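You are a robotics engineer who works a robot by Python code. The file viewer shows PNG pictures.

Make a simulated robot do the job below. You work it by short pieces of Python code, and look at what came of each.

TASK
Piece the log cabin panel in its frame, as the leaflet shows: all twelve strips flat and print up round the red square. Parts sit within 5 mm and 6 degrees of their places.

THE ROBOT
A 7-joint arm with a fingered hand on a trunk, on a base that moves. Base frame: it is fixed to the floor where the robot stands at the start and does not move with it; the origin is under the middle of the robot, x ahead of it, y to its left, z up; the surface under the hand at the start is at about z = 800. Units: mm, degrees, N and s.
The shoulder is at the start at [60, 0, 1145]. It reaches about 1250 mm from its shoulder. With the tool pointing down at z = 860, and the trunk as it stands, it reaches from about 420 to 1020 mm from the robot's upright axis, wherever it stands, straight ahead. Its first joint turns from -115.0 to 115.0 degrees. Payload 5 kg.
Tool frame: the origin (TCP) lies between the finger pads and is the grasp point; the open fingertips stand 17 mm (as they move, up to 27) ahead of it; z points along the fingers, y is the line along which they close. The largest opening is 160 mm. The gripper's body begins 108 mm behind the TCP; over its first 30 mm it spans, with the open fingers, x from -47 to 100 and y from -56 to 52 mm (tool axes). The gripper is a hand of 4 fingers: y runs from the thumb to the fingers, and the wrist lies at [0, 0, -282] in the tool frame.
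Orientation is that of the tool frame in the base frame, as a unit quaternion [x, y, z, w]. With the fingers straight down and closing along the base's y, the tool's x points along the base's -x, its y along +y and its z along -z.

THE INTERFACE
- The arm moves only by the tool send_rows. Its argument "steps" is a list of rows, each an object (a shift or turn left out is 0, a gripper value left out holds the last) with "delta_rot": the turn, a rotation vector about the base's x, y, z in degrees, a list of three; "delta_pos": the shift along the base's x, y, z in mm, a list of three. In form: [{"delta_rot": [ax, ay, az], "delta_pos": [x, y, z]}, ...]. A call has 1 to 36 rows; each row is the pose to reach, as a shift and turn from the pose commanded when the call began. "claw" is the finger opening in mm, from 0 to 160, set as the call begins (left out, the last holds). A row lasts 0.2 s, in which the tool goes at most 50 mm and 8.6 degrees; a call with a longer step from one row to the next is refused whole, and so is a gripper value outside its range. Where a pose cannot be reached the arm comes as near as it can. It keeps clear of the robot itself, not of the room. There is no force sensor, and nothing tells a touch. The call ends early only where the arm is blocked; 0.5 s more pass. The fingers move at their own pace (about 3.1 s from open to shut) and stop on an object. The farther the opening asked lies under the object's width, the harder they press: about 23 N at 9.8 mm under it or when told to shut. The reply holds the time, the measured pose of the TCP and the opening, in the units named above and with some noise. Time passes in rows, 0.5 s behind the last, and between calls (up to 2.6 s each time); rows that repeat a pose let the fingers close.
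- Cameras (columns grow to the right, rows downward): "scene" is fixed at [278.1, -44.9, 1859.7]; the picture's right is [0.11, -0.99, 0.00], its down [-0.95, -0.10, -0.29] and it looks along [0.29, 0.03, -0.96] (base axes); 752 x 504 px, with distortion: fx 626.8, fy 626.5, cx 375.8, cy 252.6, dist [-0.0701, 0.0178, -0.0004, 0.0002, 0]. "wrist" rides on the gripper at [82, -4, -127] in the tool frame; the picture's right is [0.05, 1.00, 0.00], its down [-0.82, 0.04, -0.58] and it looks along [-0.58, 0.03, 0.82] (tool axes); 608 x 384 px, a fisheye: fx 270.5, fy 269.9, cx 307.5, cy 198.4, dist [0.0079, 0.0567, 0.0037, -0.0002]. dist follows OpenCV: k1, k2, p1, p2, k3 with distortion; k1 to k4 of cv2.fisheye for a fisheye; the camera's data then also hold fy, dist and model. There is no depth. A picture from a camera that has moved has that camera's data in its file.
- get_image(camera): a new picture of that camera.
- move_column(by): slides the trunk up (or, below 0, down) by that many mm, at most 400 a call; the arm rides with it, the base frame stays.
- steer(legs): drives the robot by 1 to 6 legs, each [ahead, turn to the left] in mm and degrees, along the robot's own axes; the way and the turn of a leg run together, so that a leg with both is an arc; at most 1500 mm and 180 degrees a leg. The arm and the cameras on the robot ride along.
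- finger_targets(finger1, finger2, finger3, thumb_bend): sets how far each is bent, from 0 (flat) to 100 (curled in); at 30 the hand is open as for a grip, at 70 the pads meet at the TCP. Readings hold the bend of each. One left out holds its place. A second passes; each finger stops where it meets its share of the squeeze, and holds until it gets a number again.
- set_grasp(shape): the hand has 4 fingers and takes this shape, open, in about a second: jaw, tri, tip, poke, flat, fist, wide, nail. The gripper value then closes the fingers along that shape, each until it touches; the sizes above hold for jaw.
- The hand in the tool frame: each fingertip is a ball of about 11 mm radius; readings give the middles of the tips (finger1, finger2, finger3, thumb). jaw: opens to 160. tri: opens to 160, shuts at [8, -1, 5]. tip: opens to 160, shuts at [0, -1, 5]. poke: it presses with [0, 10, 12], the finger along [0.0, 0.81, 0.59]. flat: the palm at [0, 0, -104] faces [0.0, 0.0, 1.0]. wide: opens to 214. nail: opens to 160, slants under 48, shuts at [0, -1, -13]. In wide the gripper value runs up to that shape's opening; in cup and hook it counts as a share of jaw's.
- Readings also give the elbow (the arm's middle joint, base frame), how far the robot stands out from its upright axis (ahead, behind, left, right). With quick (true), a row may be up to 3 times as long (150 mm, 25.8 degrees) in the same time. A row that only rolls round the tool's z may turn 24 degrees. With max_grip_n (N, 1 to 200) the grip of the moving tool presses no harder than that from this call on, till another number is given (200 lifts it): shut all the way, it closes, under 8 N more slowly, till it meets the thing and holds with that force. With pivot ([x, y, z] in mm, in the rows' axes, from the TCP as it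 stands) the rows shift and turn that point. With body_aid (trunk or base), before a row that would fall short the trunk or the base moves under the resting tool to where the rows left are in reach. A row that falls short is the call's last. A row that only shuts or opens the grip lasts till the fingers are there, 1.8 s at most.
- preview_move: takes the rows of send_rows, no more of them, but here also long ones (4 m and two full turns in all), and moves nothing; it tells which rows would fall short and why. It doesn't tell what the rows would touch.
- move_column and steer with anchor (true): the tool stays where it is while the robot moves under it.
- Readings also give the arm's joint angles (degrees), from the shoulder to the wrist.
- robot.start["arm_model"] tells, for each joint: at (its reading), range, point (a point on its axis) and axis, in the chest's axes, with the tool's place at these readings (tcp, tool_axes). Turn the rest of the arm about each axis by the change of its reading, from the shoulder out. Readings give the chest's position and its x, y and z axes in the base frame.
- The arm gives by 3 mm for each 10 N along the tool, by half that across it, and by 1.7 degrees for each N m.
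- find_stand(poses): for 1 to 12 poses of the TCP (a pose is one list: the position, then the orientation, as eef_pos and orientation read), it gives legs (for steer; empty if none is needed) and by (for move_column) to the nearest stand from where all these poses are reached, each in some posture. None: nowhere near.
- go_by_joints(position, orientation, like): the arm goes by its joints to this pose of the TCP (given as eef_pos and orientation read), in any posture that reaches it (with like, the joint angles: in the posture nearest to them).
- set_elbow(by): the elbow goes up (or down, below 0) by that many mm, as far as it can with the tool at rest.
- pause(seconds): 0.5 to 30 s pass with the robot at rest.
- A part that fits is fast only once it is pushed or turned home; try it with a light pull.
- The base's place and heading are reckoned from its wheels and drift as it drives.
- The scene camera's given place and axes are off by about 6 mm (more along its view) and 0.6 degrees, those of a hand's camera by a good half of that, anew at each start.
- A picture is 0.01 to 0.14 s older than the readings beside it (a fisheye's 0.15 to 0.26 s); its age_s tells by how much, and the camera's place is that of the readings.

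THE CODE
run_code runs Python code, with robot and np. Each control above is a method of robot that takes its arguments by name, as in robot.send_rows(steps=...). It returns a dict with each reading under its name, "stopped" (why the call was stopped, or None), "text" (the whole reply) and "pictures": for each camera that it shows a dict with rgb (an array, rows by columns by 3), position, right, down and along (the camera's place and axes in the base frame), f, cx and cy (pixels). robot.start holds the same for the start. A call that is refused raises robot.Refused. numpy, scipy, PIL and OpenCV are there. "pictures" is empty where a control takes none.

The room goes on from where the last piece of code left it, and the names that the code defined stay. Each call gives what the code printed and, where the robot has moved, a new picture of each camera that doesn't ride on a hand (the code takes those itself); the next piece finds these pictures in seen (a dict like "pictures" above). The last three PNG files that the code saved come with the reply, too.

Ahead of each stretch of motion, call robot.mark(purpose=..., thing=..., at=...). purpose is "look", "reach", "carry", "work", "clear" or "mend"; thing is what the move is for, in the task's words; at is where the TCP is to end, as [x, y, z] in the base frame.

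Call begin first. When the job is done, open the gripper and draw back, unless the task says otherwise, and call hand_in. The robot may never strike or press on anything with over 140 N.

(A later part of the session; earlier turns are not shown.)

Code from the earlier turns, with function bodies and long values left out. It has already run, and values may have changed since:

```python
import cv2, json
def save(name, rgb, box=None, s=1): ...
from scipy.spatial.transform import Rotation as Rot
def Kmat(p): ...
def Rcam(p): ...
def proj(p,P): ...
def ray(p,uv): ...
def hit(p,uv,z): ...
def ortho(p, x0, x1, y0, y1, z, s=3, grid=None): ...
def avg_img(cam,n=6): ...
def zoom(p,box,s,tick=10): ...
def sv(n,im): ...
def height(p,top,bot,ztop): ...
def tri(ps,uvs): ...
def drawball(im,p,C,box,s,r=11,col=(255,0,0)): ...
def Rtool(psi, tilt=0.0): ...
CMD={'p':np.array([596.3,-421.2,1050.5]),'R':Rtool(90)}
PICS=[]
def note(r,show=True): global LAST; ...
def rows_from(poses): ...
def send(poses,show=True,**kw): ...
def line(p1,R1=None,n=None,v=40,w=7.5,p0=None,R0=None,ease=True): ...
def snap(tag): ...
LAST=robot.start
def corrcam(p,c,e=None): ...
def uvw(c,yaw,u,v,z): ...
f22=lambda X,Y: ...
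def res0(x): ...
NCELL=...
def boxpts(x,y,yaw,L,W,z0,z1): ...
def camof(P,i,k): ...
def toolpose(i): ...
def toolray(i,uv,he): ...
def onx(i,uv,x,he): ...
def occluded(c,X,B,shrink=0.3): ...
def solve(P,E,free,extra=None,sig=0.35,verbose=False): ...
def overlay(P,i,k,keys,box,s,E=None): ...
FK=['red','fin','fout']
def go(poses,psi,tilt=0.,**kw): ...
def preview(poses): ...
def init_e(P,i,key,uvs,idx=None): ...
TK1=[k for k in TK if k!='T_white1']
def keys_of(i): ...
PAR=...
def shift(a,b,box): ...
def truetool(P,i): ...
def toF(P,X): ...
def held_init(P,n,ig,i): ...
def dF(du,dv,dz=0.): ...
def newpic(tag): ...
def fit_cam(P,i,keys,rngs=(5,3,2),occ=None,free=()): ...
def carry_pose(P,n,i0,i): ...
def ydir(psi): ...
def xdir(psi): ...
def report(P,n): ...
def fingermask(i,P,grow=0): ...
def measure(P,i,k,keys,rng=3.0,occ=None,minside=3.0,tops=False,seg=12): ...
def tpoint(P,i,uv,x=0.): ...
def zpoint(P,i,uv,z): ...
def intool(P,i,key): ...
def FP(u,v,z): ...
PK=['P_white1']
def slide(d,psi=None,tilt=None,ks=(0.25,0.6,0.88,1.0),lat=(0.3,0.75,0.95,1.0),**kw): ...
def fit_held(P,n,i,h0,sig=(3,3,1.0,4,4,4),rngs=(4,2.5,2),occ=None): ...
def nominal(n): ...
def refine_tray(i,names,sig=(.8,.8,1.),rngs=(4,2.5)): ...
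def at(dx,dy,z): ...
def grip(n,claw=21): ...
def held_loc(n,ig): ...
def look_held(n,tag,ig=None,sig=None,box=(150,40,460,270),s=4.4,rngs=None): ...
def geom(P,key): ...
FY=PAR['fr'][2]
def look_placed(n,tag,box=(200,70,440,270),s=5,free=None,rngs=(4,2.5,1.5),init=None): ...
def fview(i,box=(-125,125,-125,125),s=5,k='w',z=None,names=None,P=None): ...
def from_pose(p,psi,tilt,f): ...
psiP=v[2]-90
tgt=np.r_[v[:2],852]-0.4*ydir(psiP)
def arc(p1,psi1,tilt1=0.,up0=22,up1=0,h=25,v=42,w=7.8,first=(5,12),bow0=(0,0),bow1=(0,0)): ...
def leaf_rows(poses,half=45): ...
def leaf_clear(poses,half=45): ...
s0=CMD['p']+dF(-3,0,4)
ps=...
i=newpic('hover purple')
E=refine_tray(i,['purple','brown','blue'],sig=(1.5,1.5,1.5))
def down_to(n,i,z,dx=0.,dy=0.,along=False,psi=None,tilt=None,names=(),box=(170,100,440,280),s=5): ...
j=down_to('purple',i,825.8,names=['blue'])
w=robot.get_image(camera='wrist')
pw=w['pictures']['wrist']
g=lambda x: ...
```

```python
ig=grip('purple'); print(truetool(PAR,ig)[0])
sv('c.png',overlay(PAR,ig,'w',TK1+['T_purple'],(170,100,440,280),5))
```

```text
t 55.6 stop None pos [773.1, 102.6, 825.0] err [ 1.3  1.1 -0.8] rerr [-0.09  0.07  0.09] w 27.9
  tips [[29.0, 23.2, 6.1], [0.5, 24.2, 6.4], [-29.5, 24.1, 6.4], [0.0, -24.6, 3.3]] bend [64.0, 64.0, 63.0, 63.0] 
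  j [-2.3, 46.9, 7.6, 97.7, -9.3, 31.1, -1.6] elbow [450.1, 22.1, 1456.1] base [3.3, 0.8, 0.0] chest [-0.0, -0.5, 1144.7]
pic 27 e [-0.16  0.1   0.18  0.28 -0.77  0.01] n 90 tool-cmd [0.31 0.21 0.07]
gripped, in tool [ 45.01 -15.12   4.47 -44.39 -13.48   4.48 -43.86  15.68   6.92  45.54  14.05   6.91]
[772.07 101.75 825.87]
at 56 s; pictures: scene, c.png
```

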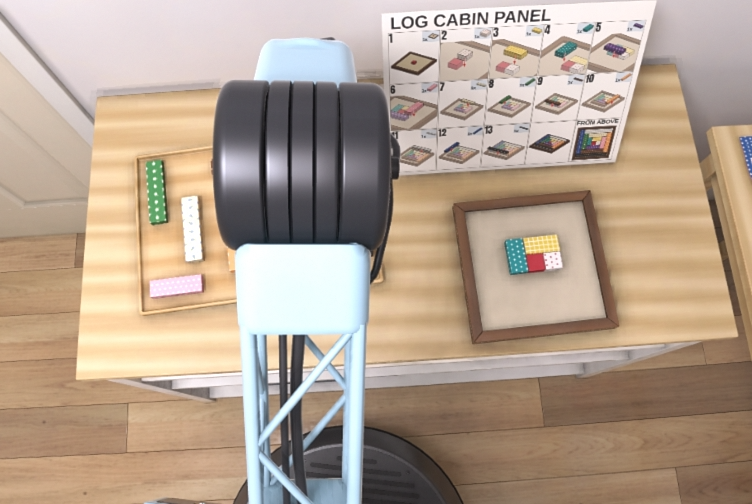

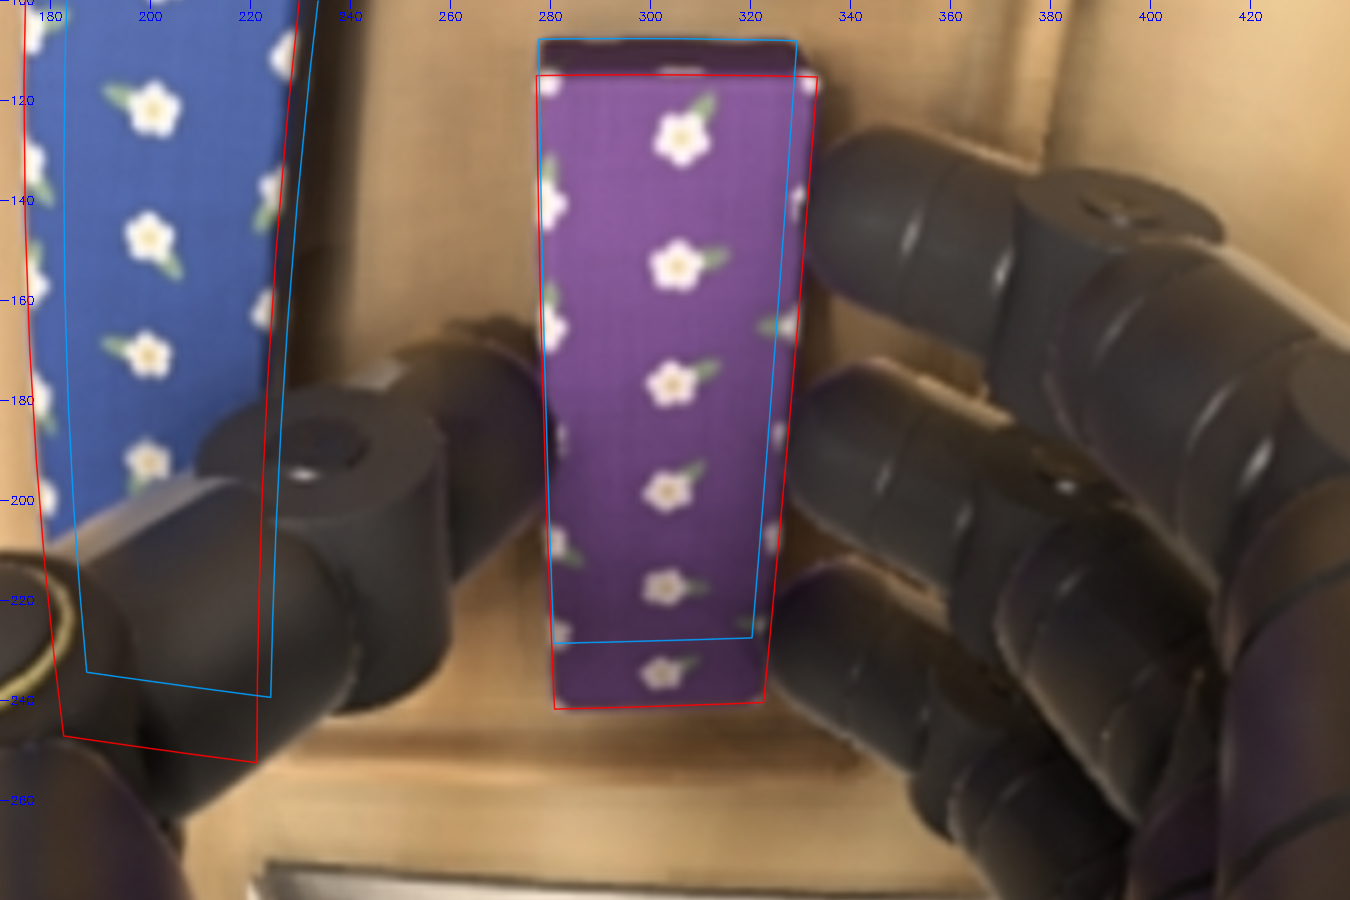

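```python
def slide(d,psi=None,tilt=None,ks=(0.3,0.72,0.97,1.0),lat=(0.4,0.85,0.99,1.0),**kw):
    psi0,t0=CMD['psi'],CMD['tilt']; psi=psi0 if psi is None else psi; tilt=t0 if tilt is None else tilt; p0=CMD['p'].copy(); d=np.array(d,float)
    return go([(p0+d*[l,l,k],Rtool(psi0+(psi-psi0)*l,t0+(tilt-t0)*l)) for k,l in zip(ks,lat)],psi,tilt,**kw)
def settle(ps):
    # end a flight softly, so that the picture at its end shows the hand at rest
    (p0,R0),(p1,R1)=ps[-2],ps[-1]; k=0.96
    return ps[:-1]+[(p0+(p1-p0)*k,Rot.from_rotvec((R1*R0.inv()).as_rotvec()*k)*R0),(p1,R1)]
def carry(n,ig,uvz,psi,tilt,half=45,**kw):
    loc=held_loc(n,ig); tg,Rg=truetool(PAR,ig)
    A=Rg.T@np.r_[ydir(PAR['T_'+n][2])]; W_=Rtool(psi,tilt).apply(A); dy=(np.degrees(np.arctan2(W_[1],W_[0]))-FY+45)%90-45
    psi=psi-dy; tgt=FP(uvz[0],uvz[1],PAR['frd'][3]+uvz[2])-Rtool(psi,tilt).apply(loc)-[0,0,1]
    ps=settle(arc(tgt,psi,tilt,**kw)); lc=leaf_clear(ps,half); print('loc',loc,'dyaw',round(dy,2),'leaf',lc,'rows',len(ps)); assert lc>20
    r=robot.preview_move(steps=rows_from(ps)); assert 'every row' in r['text'],r['text']
    robot.mark(purpose='carry',thing=NAME[n],at=[float(tgt[0]),float(tgt[1]),float(tgt[2]-14)])
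    go(ps,psi,tilt)
NAME={n:n+' strip' for n in NCELL}; NAME['white6']='long white checked strip'
carry('purple',ig,(0,-33.5,27),FY,-18,h=22,bow0=(-120,20),bow1=(0,80))
i=look_held('purple','hover place purple',ig)
```

```text
loc [ 0.57 -0.3  12.61] dyaw 1.0 leaf 43 rows 17
t 59.5 stop None pos [557.0, -288.2, 856.1] err [-0.6  1.6 -1.5] rerr [0.24 0.21 0.06] w 27.8
  tips [[29.0, 23.2, 6.1], [0.5, 24.2, 6.4], [-29.5, 24.1, 6.4], [0.0, -24.6, 3.3]] bend [64.0, 64.0, 63.0, 63.0] 
  j [59.5, 36.2, 27.0, 126.0, -12.6, 9.4, -37.3] elbow [244.7, -269.9, 1524.6] base [3.3, 0.8, 0.0] chest [-0.0, -0.7, 1144.7]
pic 28 e [-0.09  0.04  0.04  0.54  0.63 -0.64] n 59 tool-cmd [-1.38  1.76  0.12]
held purple frame uvz [ -2.05 -34.77  26.27] yaw rel 0.07 pitch/roll [  0.03 -11.97] sd [0.34 0.32 0.62 0.23 0.53 1.65] in tool [ 0.56 -0.46 12.38] 14
bottom corners uvz [-46.73 -47.7   16.42  42.68 -47.6   16.47  42.64 -18.96  22.54 -46.77 -19.06  22.5 ]
at 59 s; pictures: scene, a.png
```

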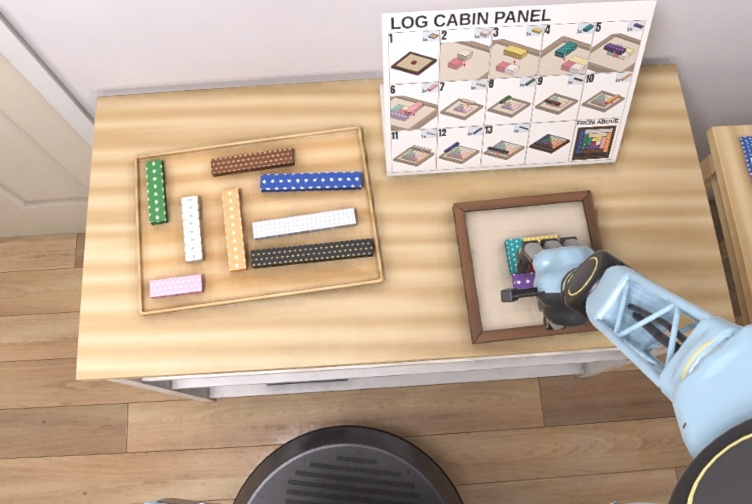

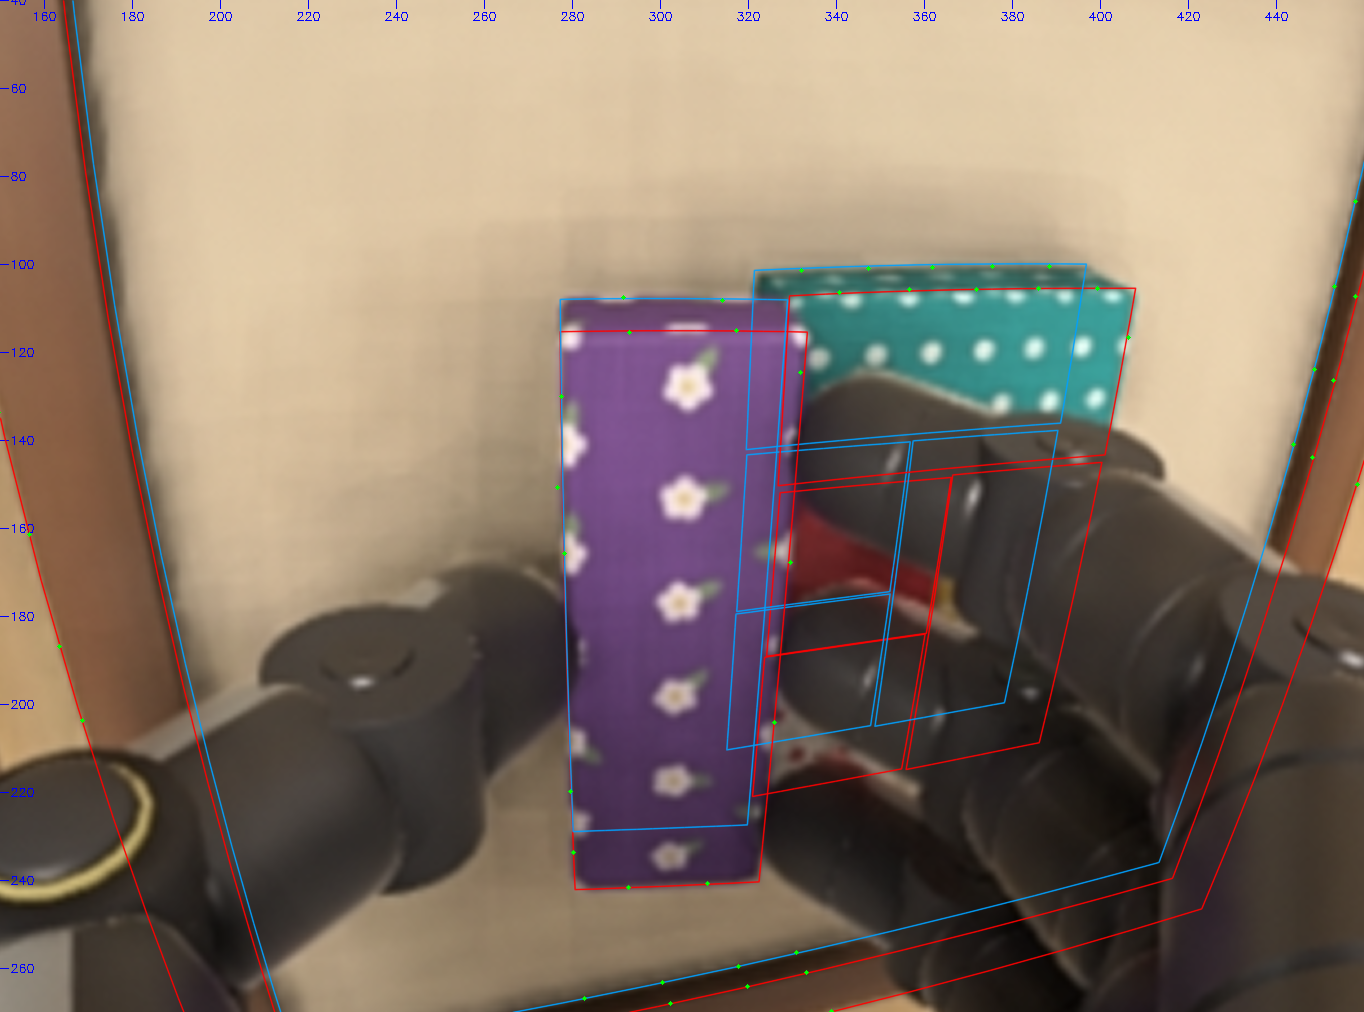

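```python
def hc(n): return toF(PAR,PAR['H_'+n][:3])[0]
def hyaw(n): return (PAR['H_'+n][3]-FY+45)%90-45
c=hc('purple'); slide(dF(0-c[0],-31.7-c[1],13.5-c[2]),psi=CMD['psi']-hyaw('purple'))
i=look_held('purple','low purple',box=(220,80,420,260),s=6)
```

```text
t 60.4 stop None pos [560.3, -290.9, 844.8] err [-0.7  0.3 -0. ] rerr [0.24 0.21 0.12] w 27.8
  tips [[29.0, 23.2, 6.1], [0.5, 24.2, 6.4], [-29.5, 24.1, 6.4], [0.0, -24.6, 3.3]] bend [64.0, 64.0, 63.0, 63.0] 
  j [58.6, 37.7, 26.0, 125.3, -12.9, 8.6, -37.3] elbow [251.5, -277.9, 1516.0] base [3.3, 0.8, 0.0] chest [-0.1, -0.7, 1144.8]
pic 29 e [ 0.08 -0.04  0.03  0.41 -0.45 -0.87] n 58 tool-cmd [-0.98  0.59  0.59]
held purple frame uvz [  1.26 -31.53  13.96] yaw rel -0.09 pitch/roll [  0.13 -11.76] sd [0.21 0.23 0.43 0.22 0.39 0.88] in tool [ 0.53 -0.42 12.4 ] 13
bottom corners uvz [-43.44 -44.38   4.08  45.97 -44.51   4.28  46.   -15.85  10.25 -43.41 -15.72  10.04]
at 60 s; pictures: scene, a.png
```

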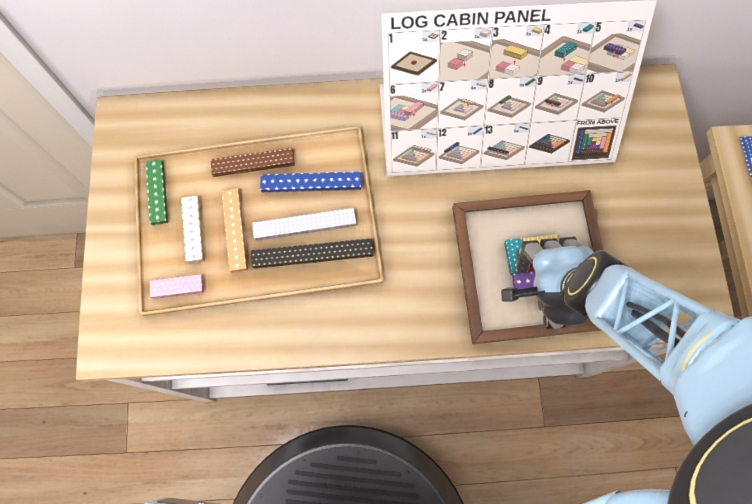

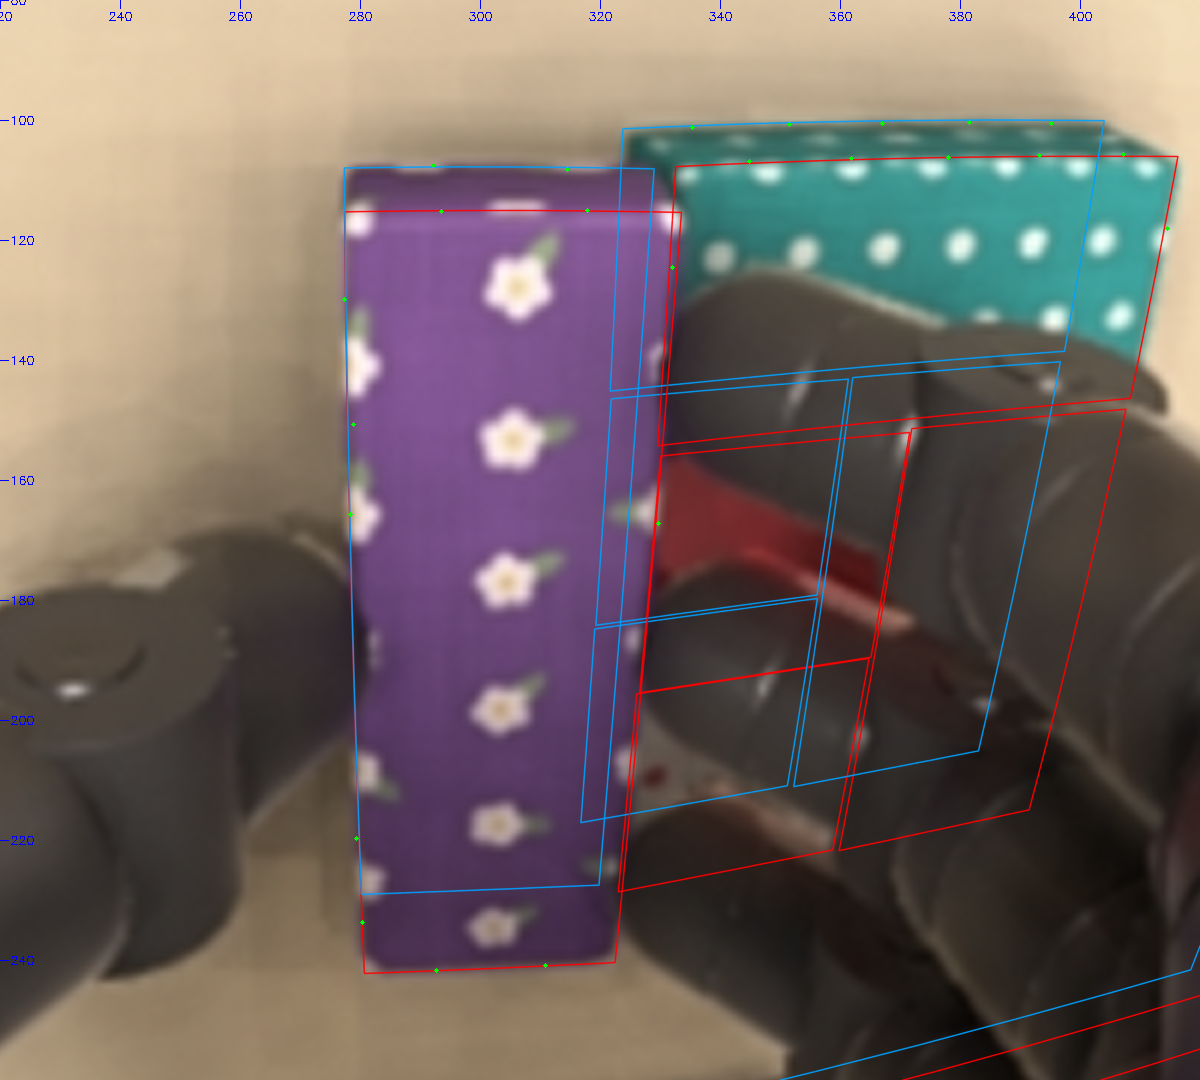

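```python
go([(CMD['p']+dF(-1.35,0,0),CMD['R'])],CMD['psi'],CMD['tilt'])
robot.mark(purpose='clear',thing='purple strip',at=[float(x) for x in CMD['p']])
go([(CMD['p'],CMD['R'])],CMD['psi'],CMD['tilt'],claw=35)
i=look_placed('purple','dropped purple',rngs=(2.5,1.5))
sv('c.png',fview(i,(-65,65,-70,50),9))
```

```text
t 60.9 stop None pos [559.8, -290.5, 844.6] err [-0.9 -0.6 -0.2] rerr [0.24 0.21 0.12] w 27.8
  tips [[29.0, 23.2, 6.1], [0.5, 24.2, 6.4], [-29.5, 24.1, 6.4], [0.0, -24.6, 3.3]] bend [64.0, 64.0, 63.0, 63.0] 
  j [58.5, 37.6, 25.9, 125.6, -12.9, 8.3, -37.2] elbow [249.3, -276.8, 1516.7] base [3.3, 0.8, 0.0] chest [-0.1, -0.6, 1144.8]
t 62.2 stop None pos [560.0, -290.5, 844.6] err [-0.7 -0.6 -0.2] rerr [0.08 0.19 0.1 ] w 34.8
  tips [[29.9, 28.1, 6.0], [-0.1, 27.2, 6.1], [-29.7, 27.1, 5.8], [-0.4, -29.4, 3.3]] bend [61.0, 62.0, 62.0, 61.0] 
  j [58.4, 37.5, 25.9, 125.6, -12.9, 8.3, -37.1] elbow [253.7, -275.2, 1518.2] base [3.3, 0.8, 0.0] chest [-0.0, -0.7, 1144.8]
pic 30 e [-0.06  0.11  0.01  0.86  0.33 -0.4 ] n 47 tool-cmd [-1.83  0.61  0.53]
purple uv [ -0.85 -30.67] yaw -0.62
   sd [0.12 0.16 0.24]
at 62 s; pictures: scene, b.png, c.png
```

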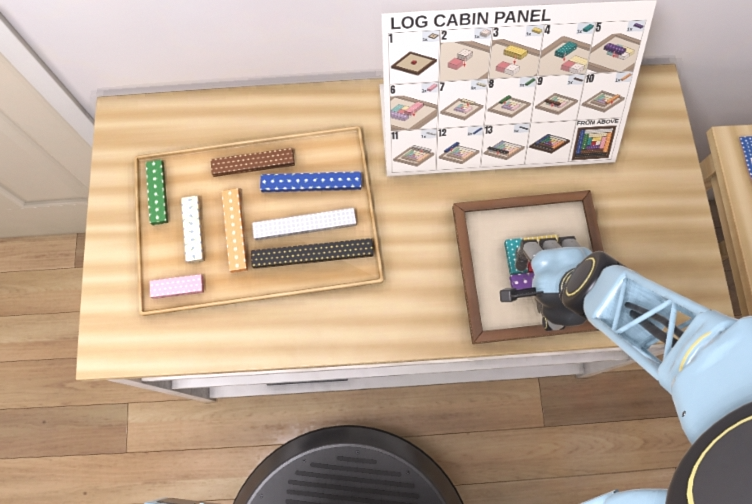

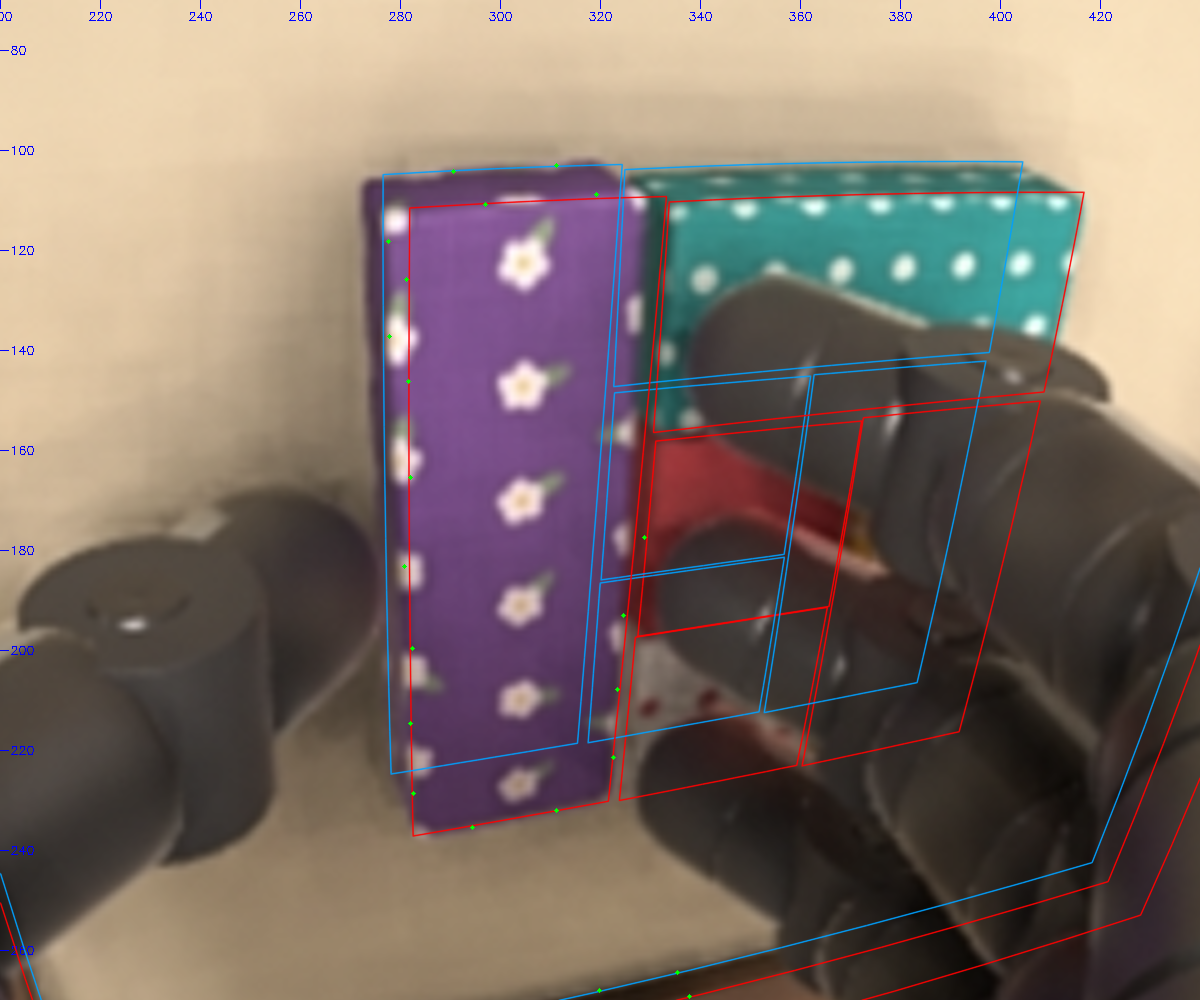

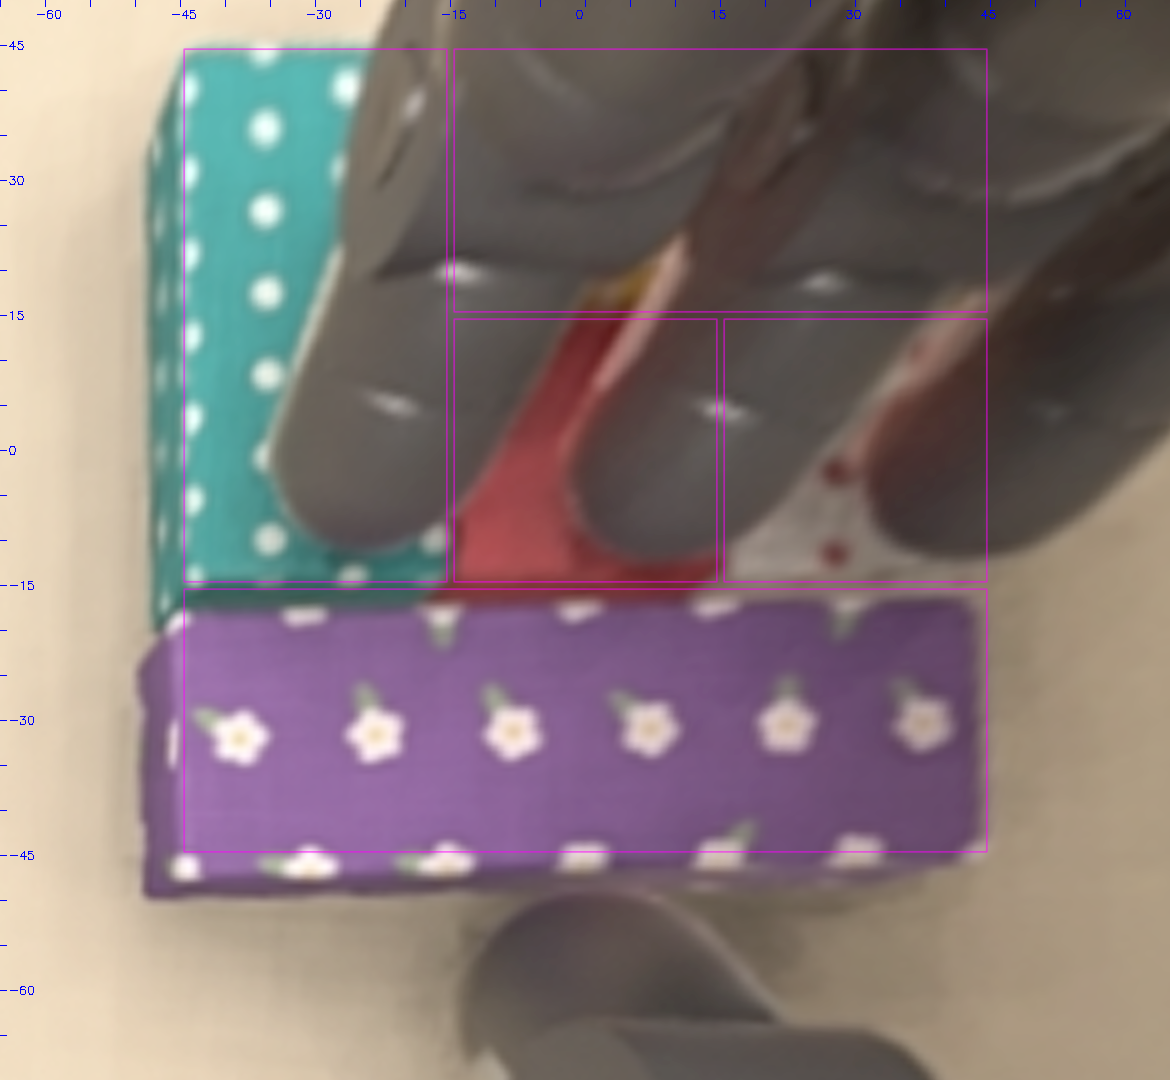

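```python
def reach(n,psi,tilt,claw,z=852,dx=0.,dy=0.,pre=(),back=(0,0,4),half=45,names=(),**kw):
    v=PAR['T_'+n]; tgt=np.r_[v[:2],z]-Rtool(psi,tilt).apply([0,0.4,4.5])*[1,1,0]+dx*xdir(psi)+dy*ydir(psi)
    ps=list(pre); s0=(ps[-1][0] if ps else CMD['p'])+np.array(back,float); ps.append((s0,CMD['R']))
    kw.setdefault('h',15)
    ps+=settle(from_pose(s0,CMD['psi'],CMD['tilt'],lambda: arc(tgt,psi,tilt,up0=16,first=(),**kw)))
    lc=leaf_clear(ps,half); print('leaf',lc,'rows',len(ps)); assert lc>20
    r=robot.preview_move(steps=rows_from(ps)); assert 'every row' in r['text'],r['text']
    robot.mark(purpose='reach',thing=NAME[n],at=[float(tgt[0]),float(tgt[1]),825])
    go(ps,psi,tilt,**({'claw':claw} if claw else {}))
    i=newpic('hover '+n); E=refine_tray(i,[n]+list(names),sig=(1.5,1.5,1.5))
    sv('c.png',overlay(PAR,i,'w',TK1,(130,30,480,290),4,E)); return i
def nudge(n,steps):
    p0=CMD['p'].copy(); ps=[(p0+dF(*s),CMD['R']) for s in steps]
    robot.mark(purpose='work',thing=NAME[n],at=[float(x) for x in ps[-1][0]])
    go(ps,CMD['psi'],CMD['tilt'])
    i=newpic('pushed '+n); fit_cam(PAR,i,FK,occ=PK); return i
i=nudge('purple',[(-7,1.6,0.4),(-6.2,4.9,0.4),(-6.2,5.0,0.4)])
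sv('a.png',fview(i,(-65,65,-70,50),9))
```

```text
t 63.3 stop None pos [564.2, -281.4, 846.3] err [-0.1  1.4  1.1] rerr [-0.    0.27  0.08] w 35.5
  tips [[29.9, 28.1, 6.0], [0.0, 28.5, 6.4], [-29.7, 27.1, 5.8], [0.2, -29.9, 4.4]] bend [61.0, 62.0, 62.0, 61.0] 
  j [57.0, 37.3, 25.4, 125.6, -12.6, 8.3, -36.4] elbow [254.0, -268.0, 1515.1] base [3.3, 0.8, 0.0] chest [-0.2, -0.7, 1144.8]
pic 31 e [-0.01 -0.09  0.14  0.08 -0.15 -0.5 ] n 51 tool-cmd [-0.53  1.12  1.42]
at 63 s; pictures: scene, a.png
```

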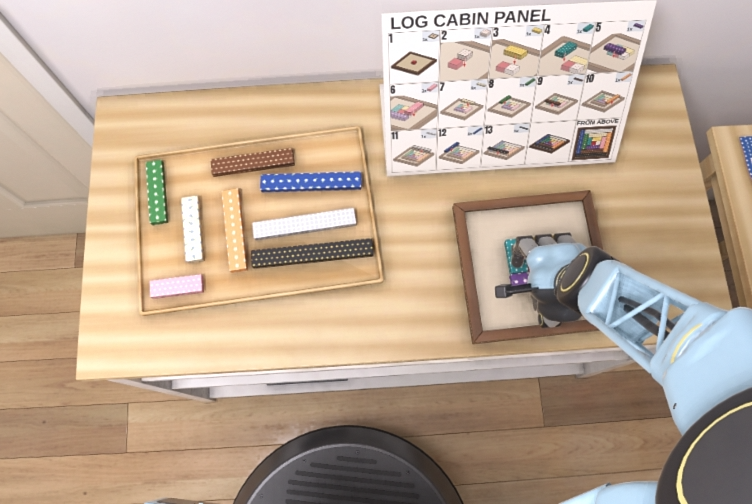

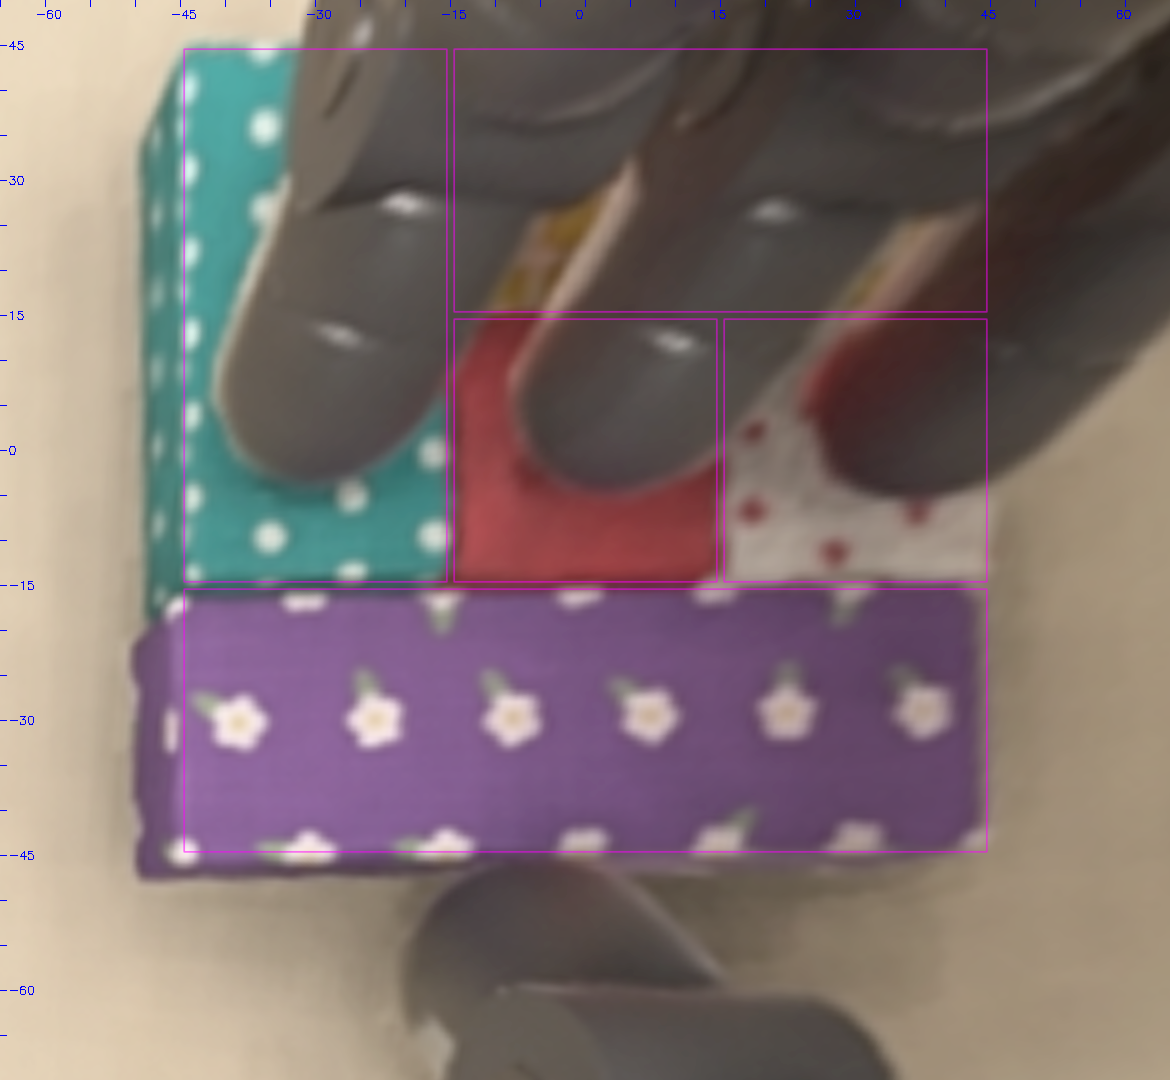

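```python
PAR['P_purple']=np.r_[FP(-0.8,-30.1,0)[:2],FY+91.0]
i=reach('pink',PAR['T_pink'][2]-90,3,None,back=dF(0,-3,4),names=['cream','orange'])
t,R=truetool(PAR,i)
```

```text
leaf 168 rows 19
t 67.5 stop None pos [491.6, 324.4, 852.4] err [-0.4  1.3  0.4] rerr [-0.11 -0.24 -0.23] w 34.8
  tips [[29.9, 28.1, 6.0], [0.0, 28.5, 6.4], [-29.7, 28.5, 5.8], [0.5, -30.3, 3.9]] bend [61.0, 62.0, 61.0, 61.0] 
  j [-23.3, 35.4, 15.8, 120.5, -17.1, 28.9, 38.4] elbow [350.7, 138.9, 1527.4] base [3.3, 0.8, 0.0] chest [-0.0, -0.4, 1144.3]
pic 32 e [ 0.19 -0.12 -0.13 -1.47 -0.55 -0.76] n 91 tool-cmd [-2.24  1.08  0.48]
pic 32 e [ 0.13 -0.17  0.   -0.19 -0.54 -1.41] n 93 tool-cmd [-1.26  1.18 -0.26]
T_pink [492.14 323.11 103.56] [493.41 322.27 103.25] in tool [ 42.37 -10.71 -47.04 -10.93 -47.12  18.31  42.29  18.52]
T_cream [597.12 315.01  14.56] [597.12 315.01  14.56] in tool [-17.64 162.22 -20.04  42.92 -49.3   43.52 -46.91 162.82]
T_orange [603.02 243.04  14.13] [604.03 242.94  14.63] in tool [ -88.96  167.25  -92.15   17.94 -121.41   18.57 -118.22  167.88]
at 68 s; pictures: scene, c.png
```

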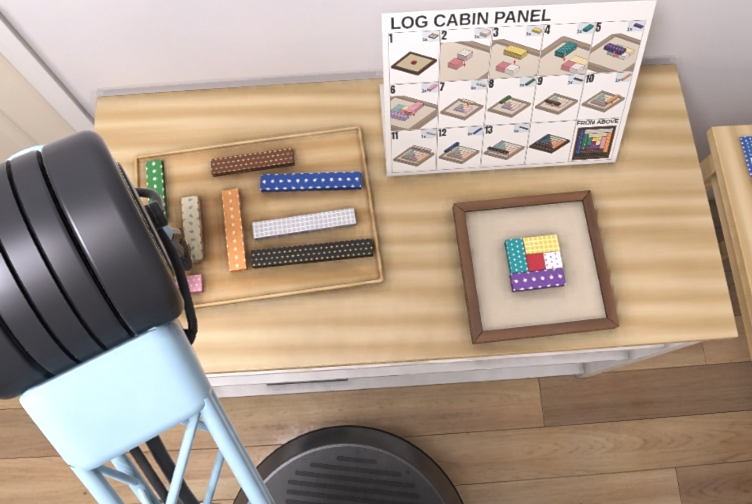

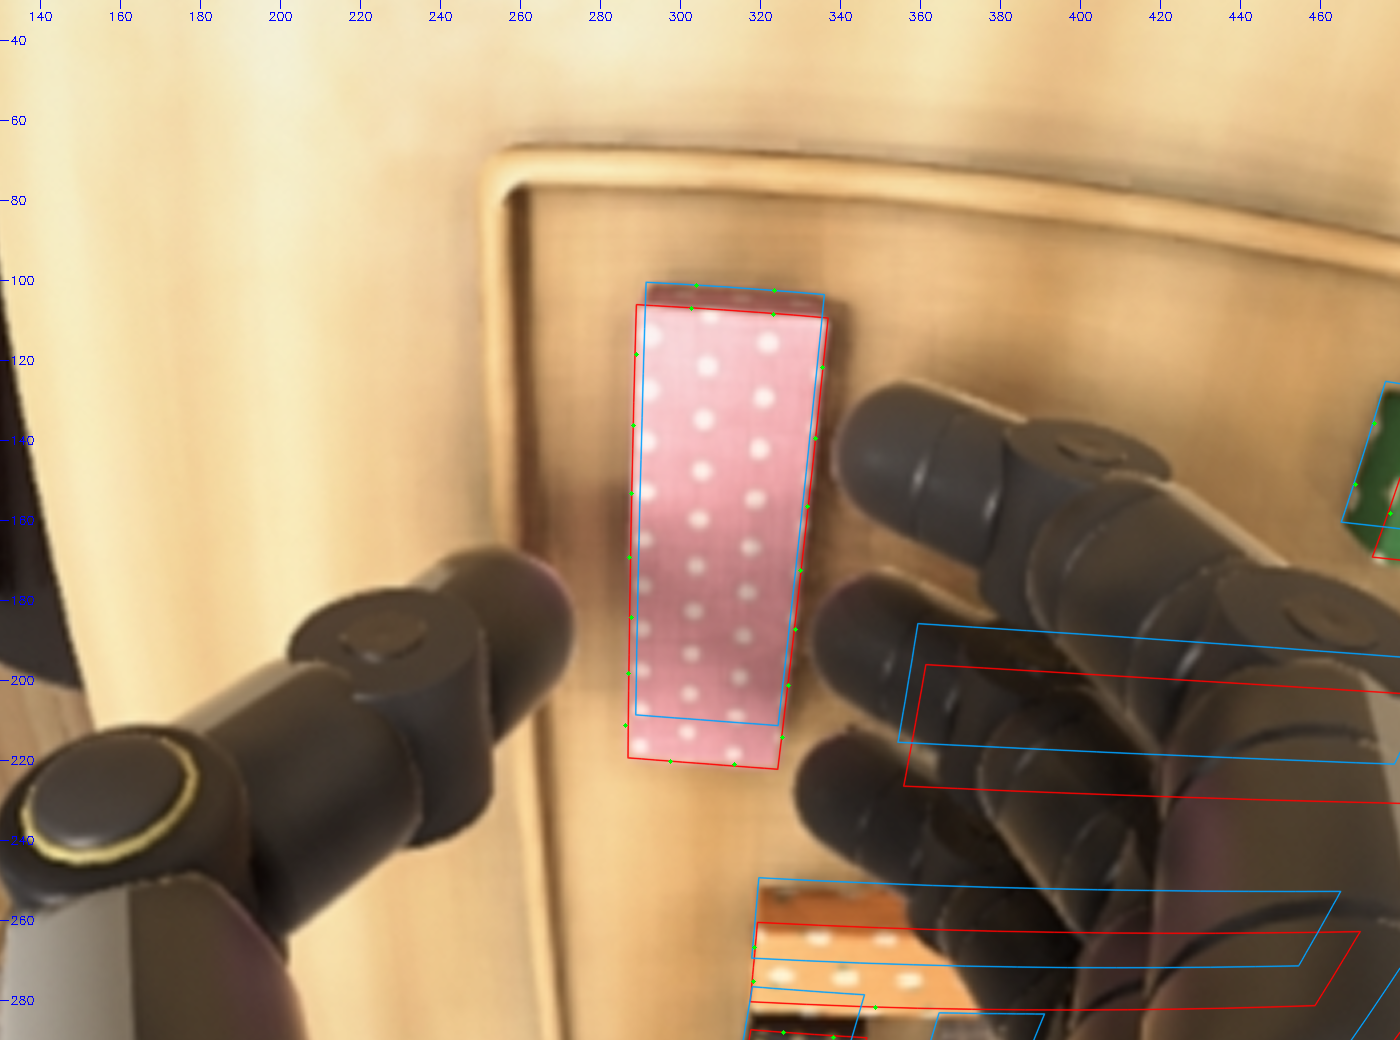

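```python
def down_to(n,i,z,dx=0.,dy=0.,along=False,psi=None,tilt=None,names=(),box=(170,70,440,280),s=5,**kw):
    v=PAR['T_'+n]; tilt=CMD['tilt'] if tilt is None else tilt
    if psi is None:
        base=v[2]+(0 if along else 90); psi=CMD['psi']+((base-CMD['psi']+90)%180-90)
    t,R=truetool(PAR,i); err=t-CMD['p']; yerr=(Rot.from_matrix(R)*CMD['R'].inv()).as_rotvec(degrees=True)[2]
    psi-=0.5*yerr; R1=Rtool(psi,tilt)
    tg=np.r_[v[:2],0]-R1.apply([0,0.6,4.5])+dx*xdir(psi)+dy*ydir(psi)-0.8*err; tg[2]=z
    slide(tg-CMD['p'],psi,tilt,ks=(0.15,0.45,0.75,0.97,1),lat=(0.6,1,1,1,1),**kw)
    j=newpic('down '+n); E=refine_tray(j,[n]+list(names),sig=(2,2,2))
    print('true',truetool(PAR,j)[0],'top z in tool',intool(PAR,j,'T_'+n)[:,2])
    sv('c.png',overlay(PAR,j,'w',TK1,box,s,E)); return j
j=down_to('pink',i,824.5,dy=-0.8,tilt=1,claw=31.5)
```

```text
t 69.0 stop None pos [493.3, 321.5, 826.8] err [0.2 0.5 2.3] rerr [-0.15  0.21 -0.  ] w 32.2
  tips [[29.8, 27.2, 6.6], [-0.5, 26.5, 5.8], [-30.0, 25.5, 6.2], [-0.1, -27.1, 4.1]] bend [62.0, 62.0, 62.0, 62.0] 
  j [-25.2, 37.6, 13.3, 121.3, -18.9, 24.3, 40.0] elbow [360.4, 152.3, 1515.2] base [3.3, 0.8, 0.0] chest [-0.1, -0.4, 1144.4]
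pic 33 e [-0.1   0.02  0.03  0.8  -0.4  -1.02] n 76 tool-cmd [0.13 0.44 0.98]
pic 33 e [-0.04  0.08 -0.    0.21 -0.26 -0.76] n 71 tool-cmd [-0.29  0.46  1.36]
T_pink [493.41 322.27 103.25] [493.04 322.27 103.48] in tool [ 45.42 -14.22 -43.99 -14.05 -43.93  15.22  45.48  15.04]
true [492.85 321.47 825.86] top z in tool [5.86 6.04 5.39 5.2 ]
at 69 s; pictures: scene, c.png
```

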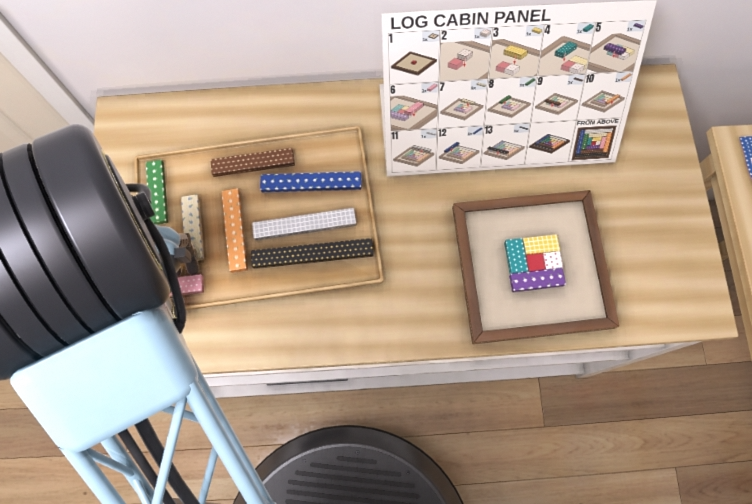

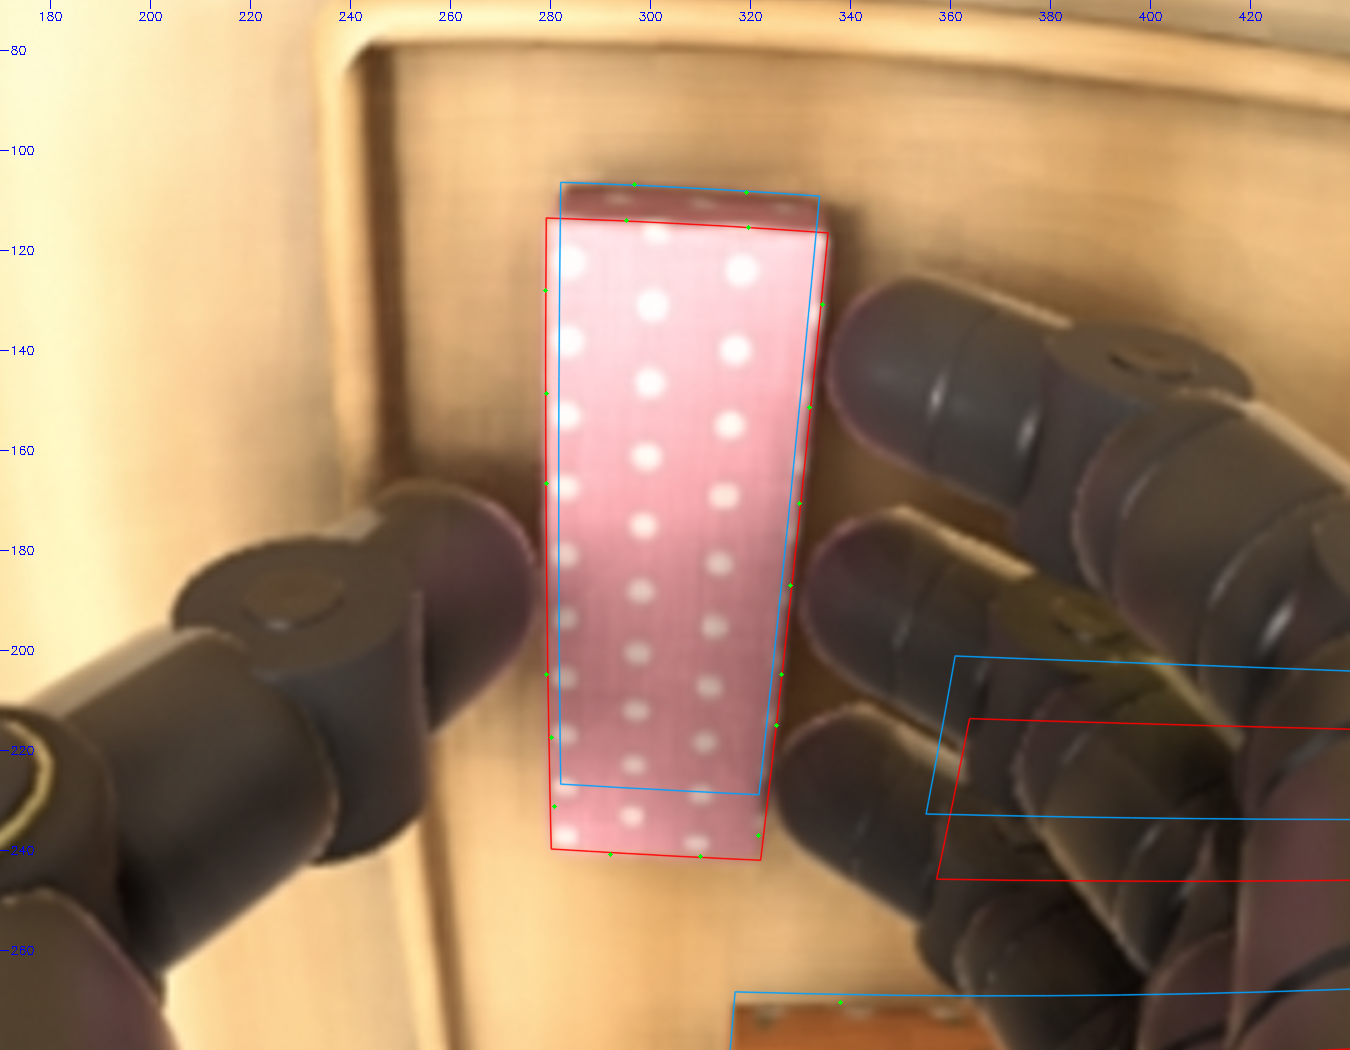

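```python
ig=grip('pink')
carry('pink',ig,(63.5,0,27),FY-90,13.5,h=22)
i=look_held('pink','hover place pink',ig)
```

```text
t 70.1 stop None pos [492.8, 322.5, 825.2] err [-0.3  1.5  0.7] rerr [-0.13  0.05 -0.  ] w 26.2
  tips [[30.2, 24.3, 5.7], [-0.4, 24.1, 5.6], [-30.2, 24.0, 6.0], [0.4, -24.9, 3.3]] bend [63.0, 63.0, 63.0, 64.0] 
  j [-25.4, 37.6, 13.1, 121.4, -19.0, 24.0, 40.1] elbow [360.4, 152.3, 1515.2] base [3.3, 0.8, 0.0] chest [-0.0, -0.4, 1144.3]
pic 34 e [-0.24  0.27  0.06  0.89 -0.02 -1.7 ] n 55 tool-cmd [ 0.2   0.55 -1.26]
gripped, in tool [ 46.01 -13.66   3.36 -43.41 -13.6    3.14 -43.38  15.67   2.65  46.03  15.6    2.88]
loc [1.29 1.12 9.94] dyaw 0.08 leaf 135 rows 22
t 74.8 stop None pos [604.5, -344.9, 856.1] err [-1.2  0.5  0.6] rerr [-0.    0.11  0.13] w 25.9
  tips [[30.2, 24.3, 5.7], [-0.4, 24.1, 5.6], [-30.2, 24.0, 6.0], [0.4, -24.9, 3.3]] bend [63.0, 63.0, 63.0, 64.0] 
  j [36.3, 44.3, 0.3, 98.6, 11.8, 47.8, 33.4] elbow [365.6, -225.0, 1470.3] base [3.3, 0.8, 0.0] chest [-0.1, -0.6, 1144.5]
pic 35 e [-0.07 -0.11 -0.06 -0.5   1.39  0.56] n 78 tool-cmd [-1.12  1.8   1.11]
held pink frame uvz [60.72 -1.38 25.56] yaw rel 0.17 pitch/roll [ 0.01 12.18] sd [0.34 0.19 0.53 0.21 0.45 1.7 ] in tool [ 0.69  0.72 11.63] 15
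bottom corners uvz [ 44.81  43.28  21.86  45.08 -46.13  21.87  73.69 -46.05  15.7   73.43  43.37  15.68]
at 75 s; pictures: scene, a.png
```

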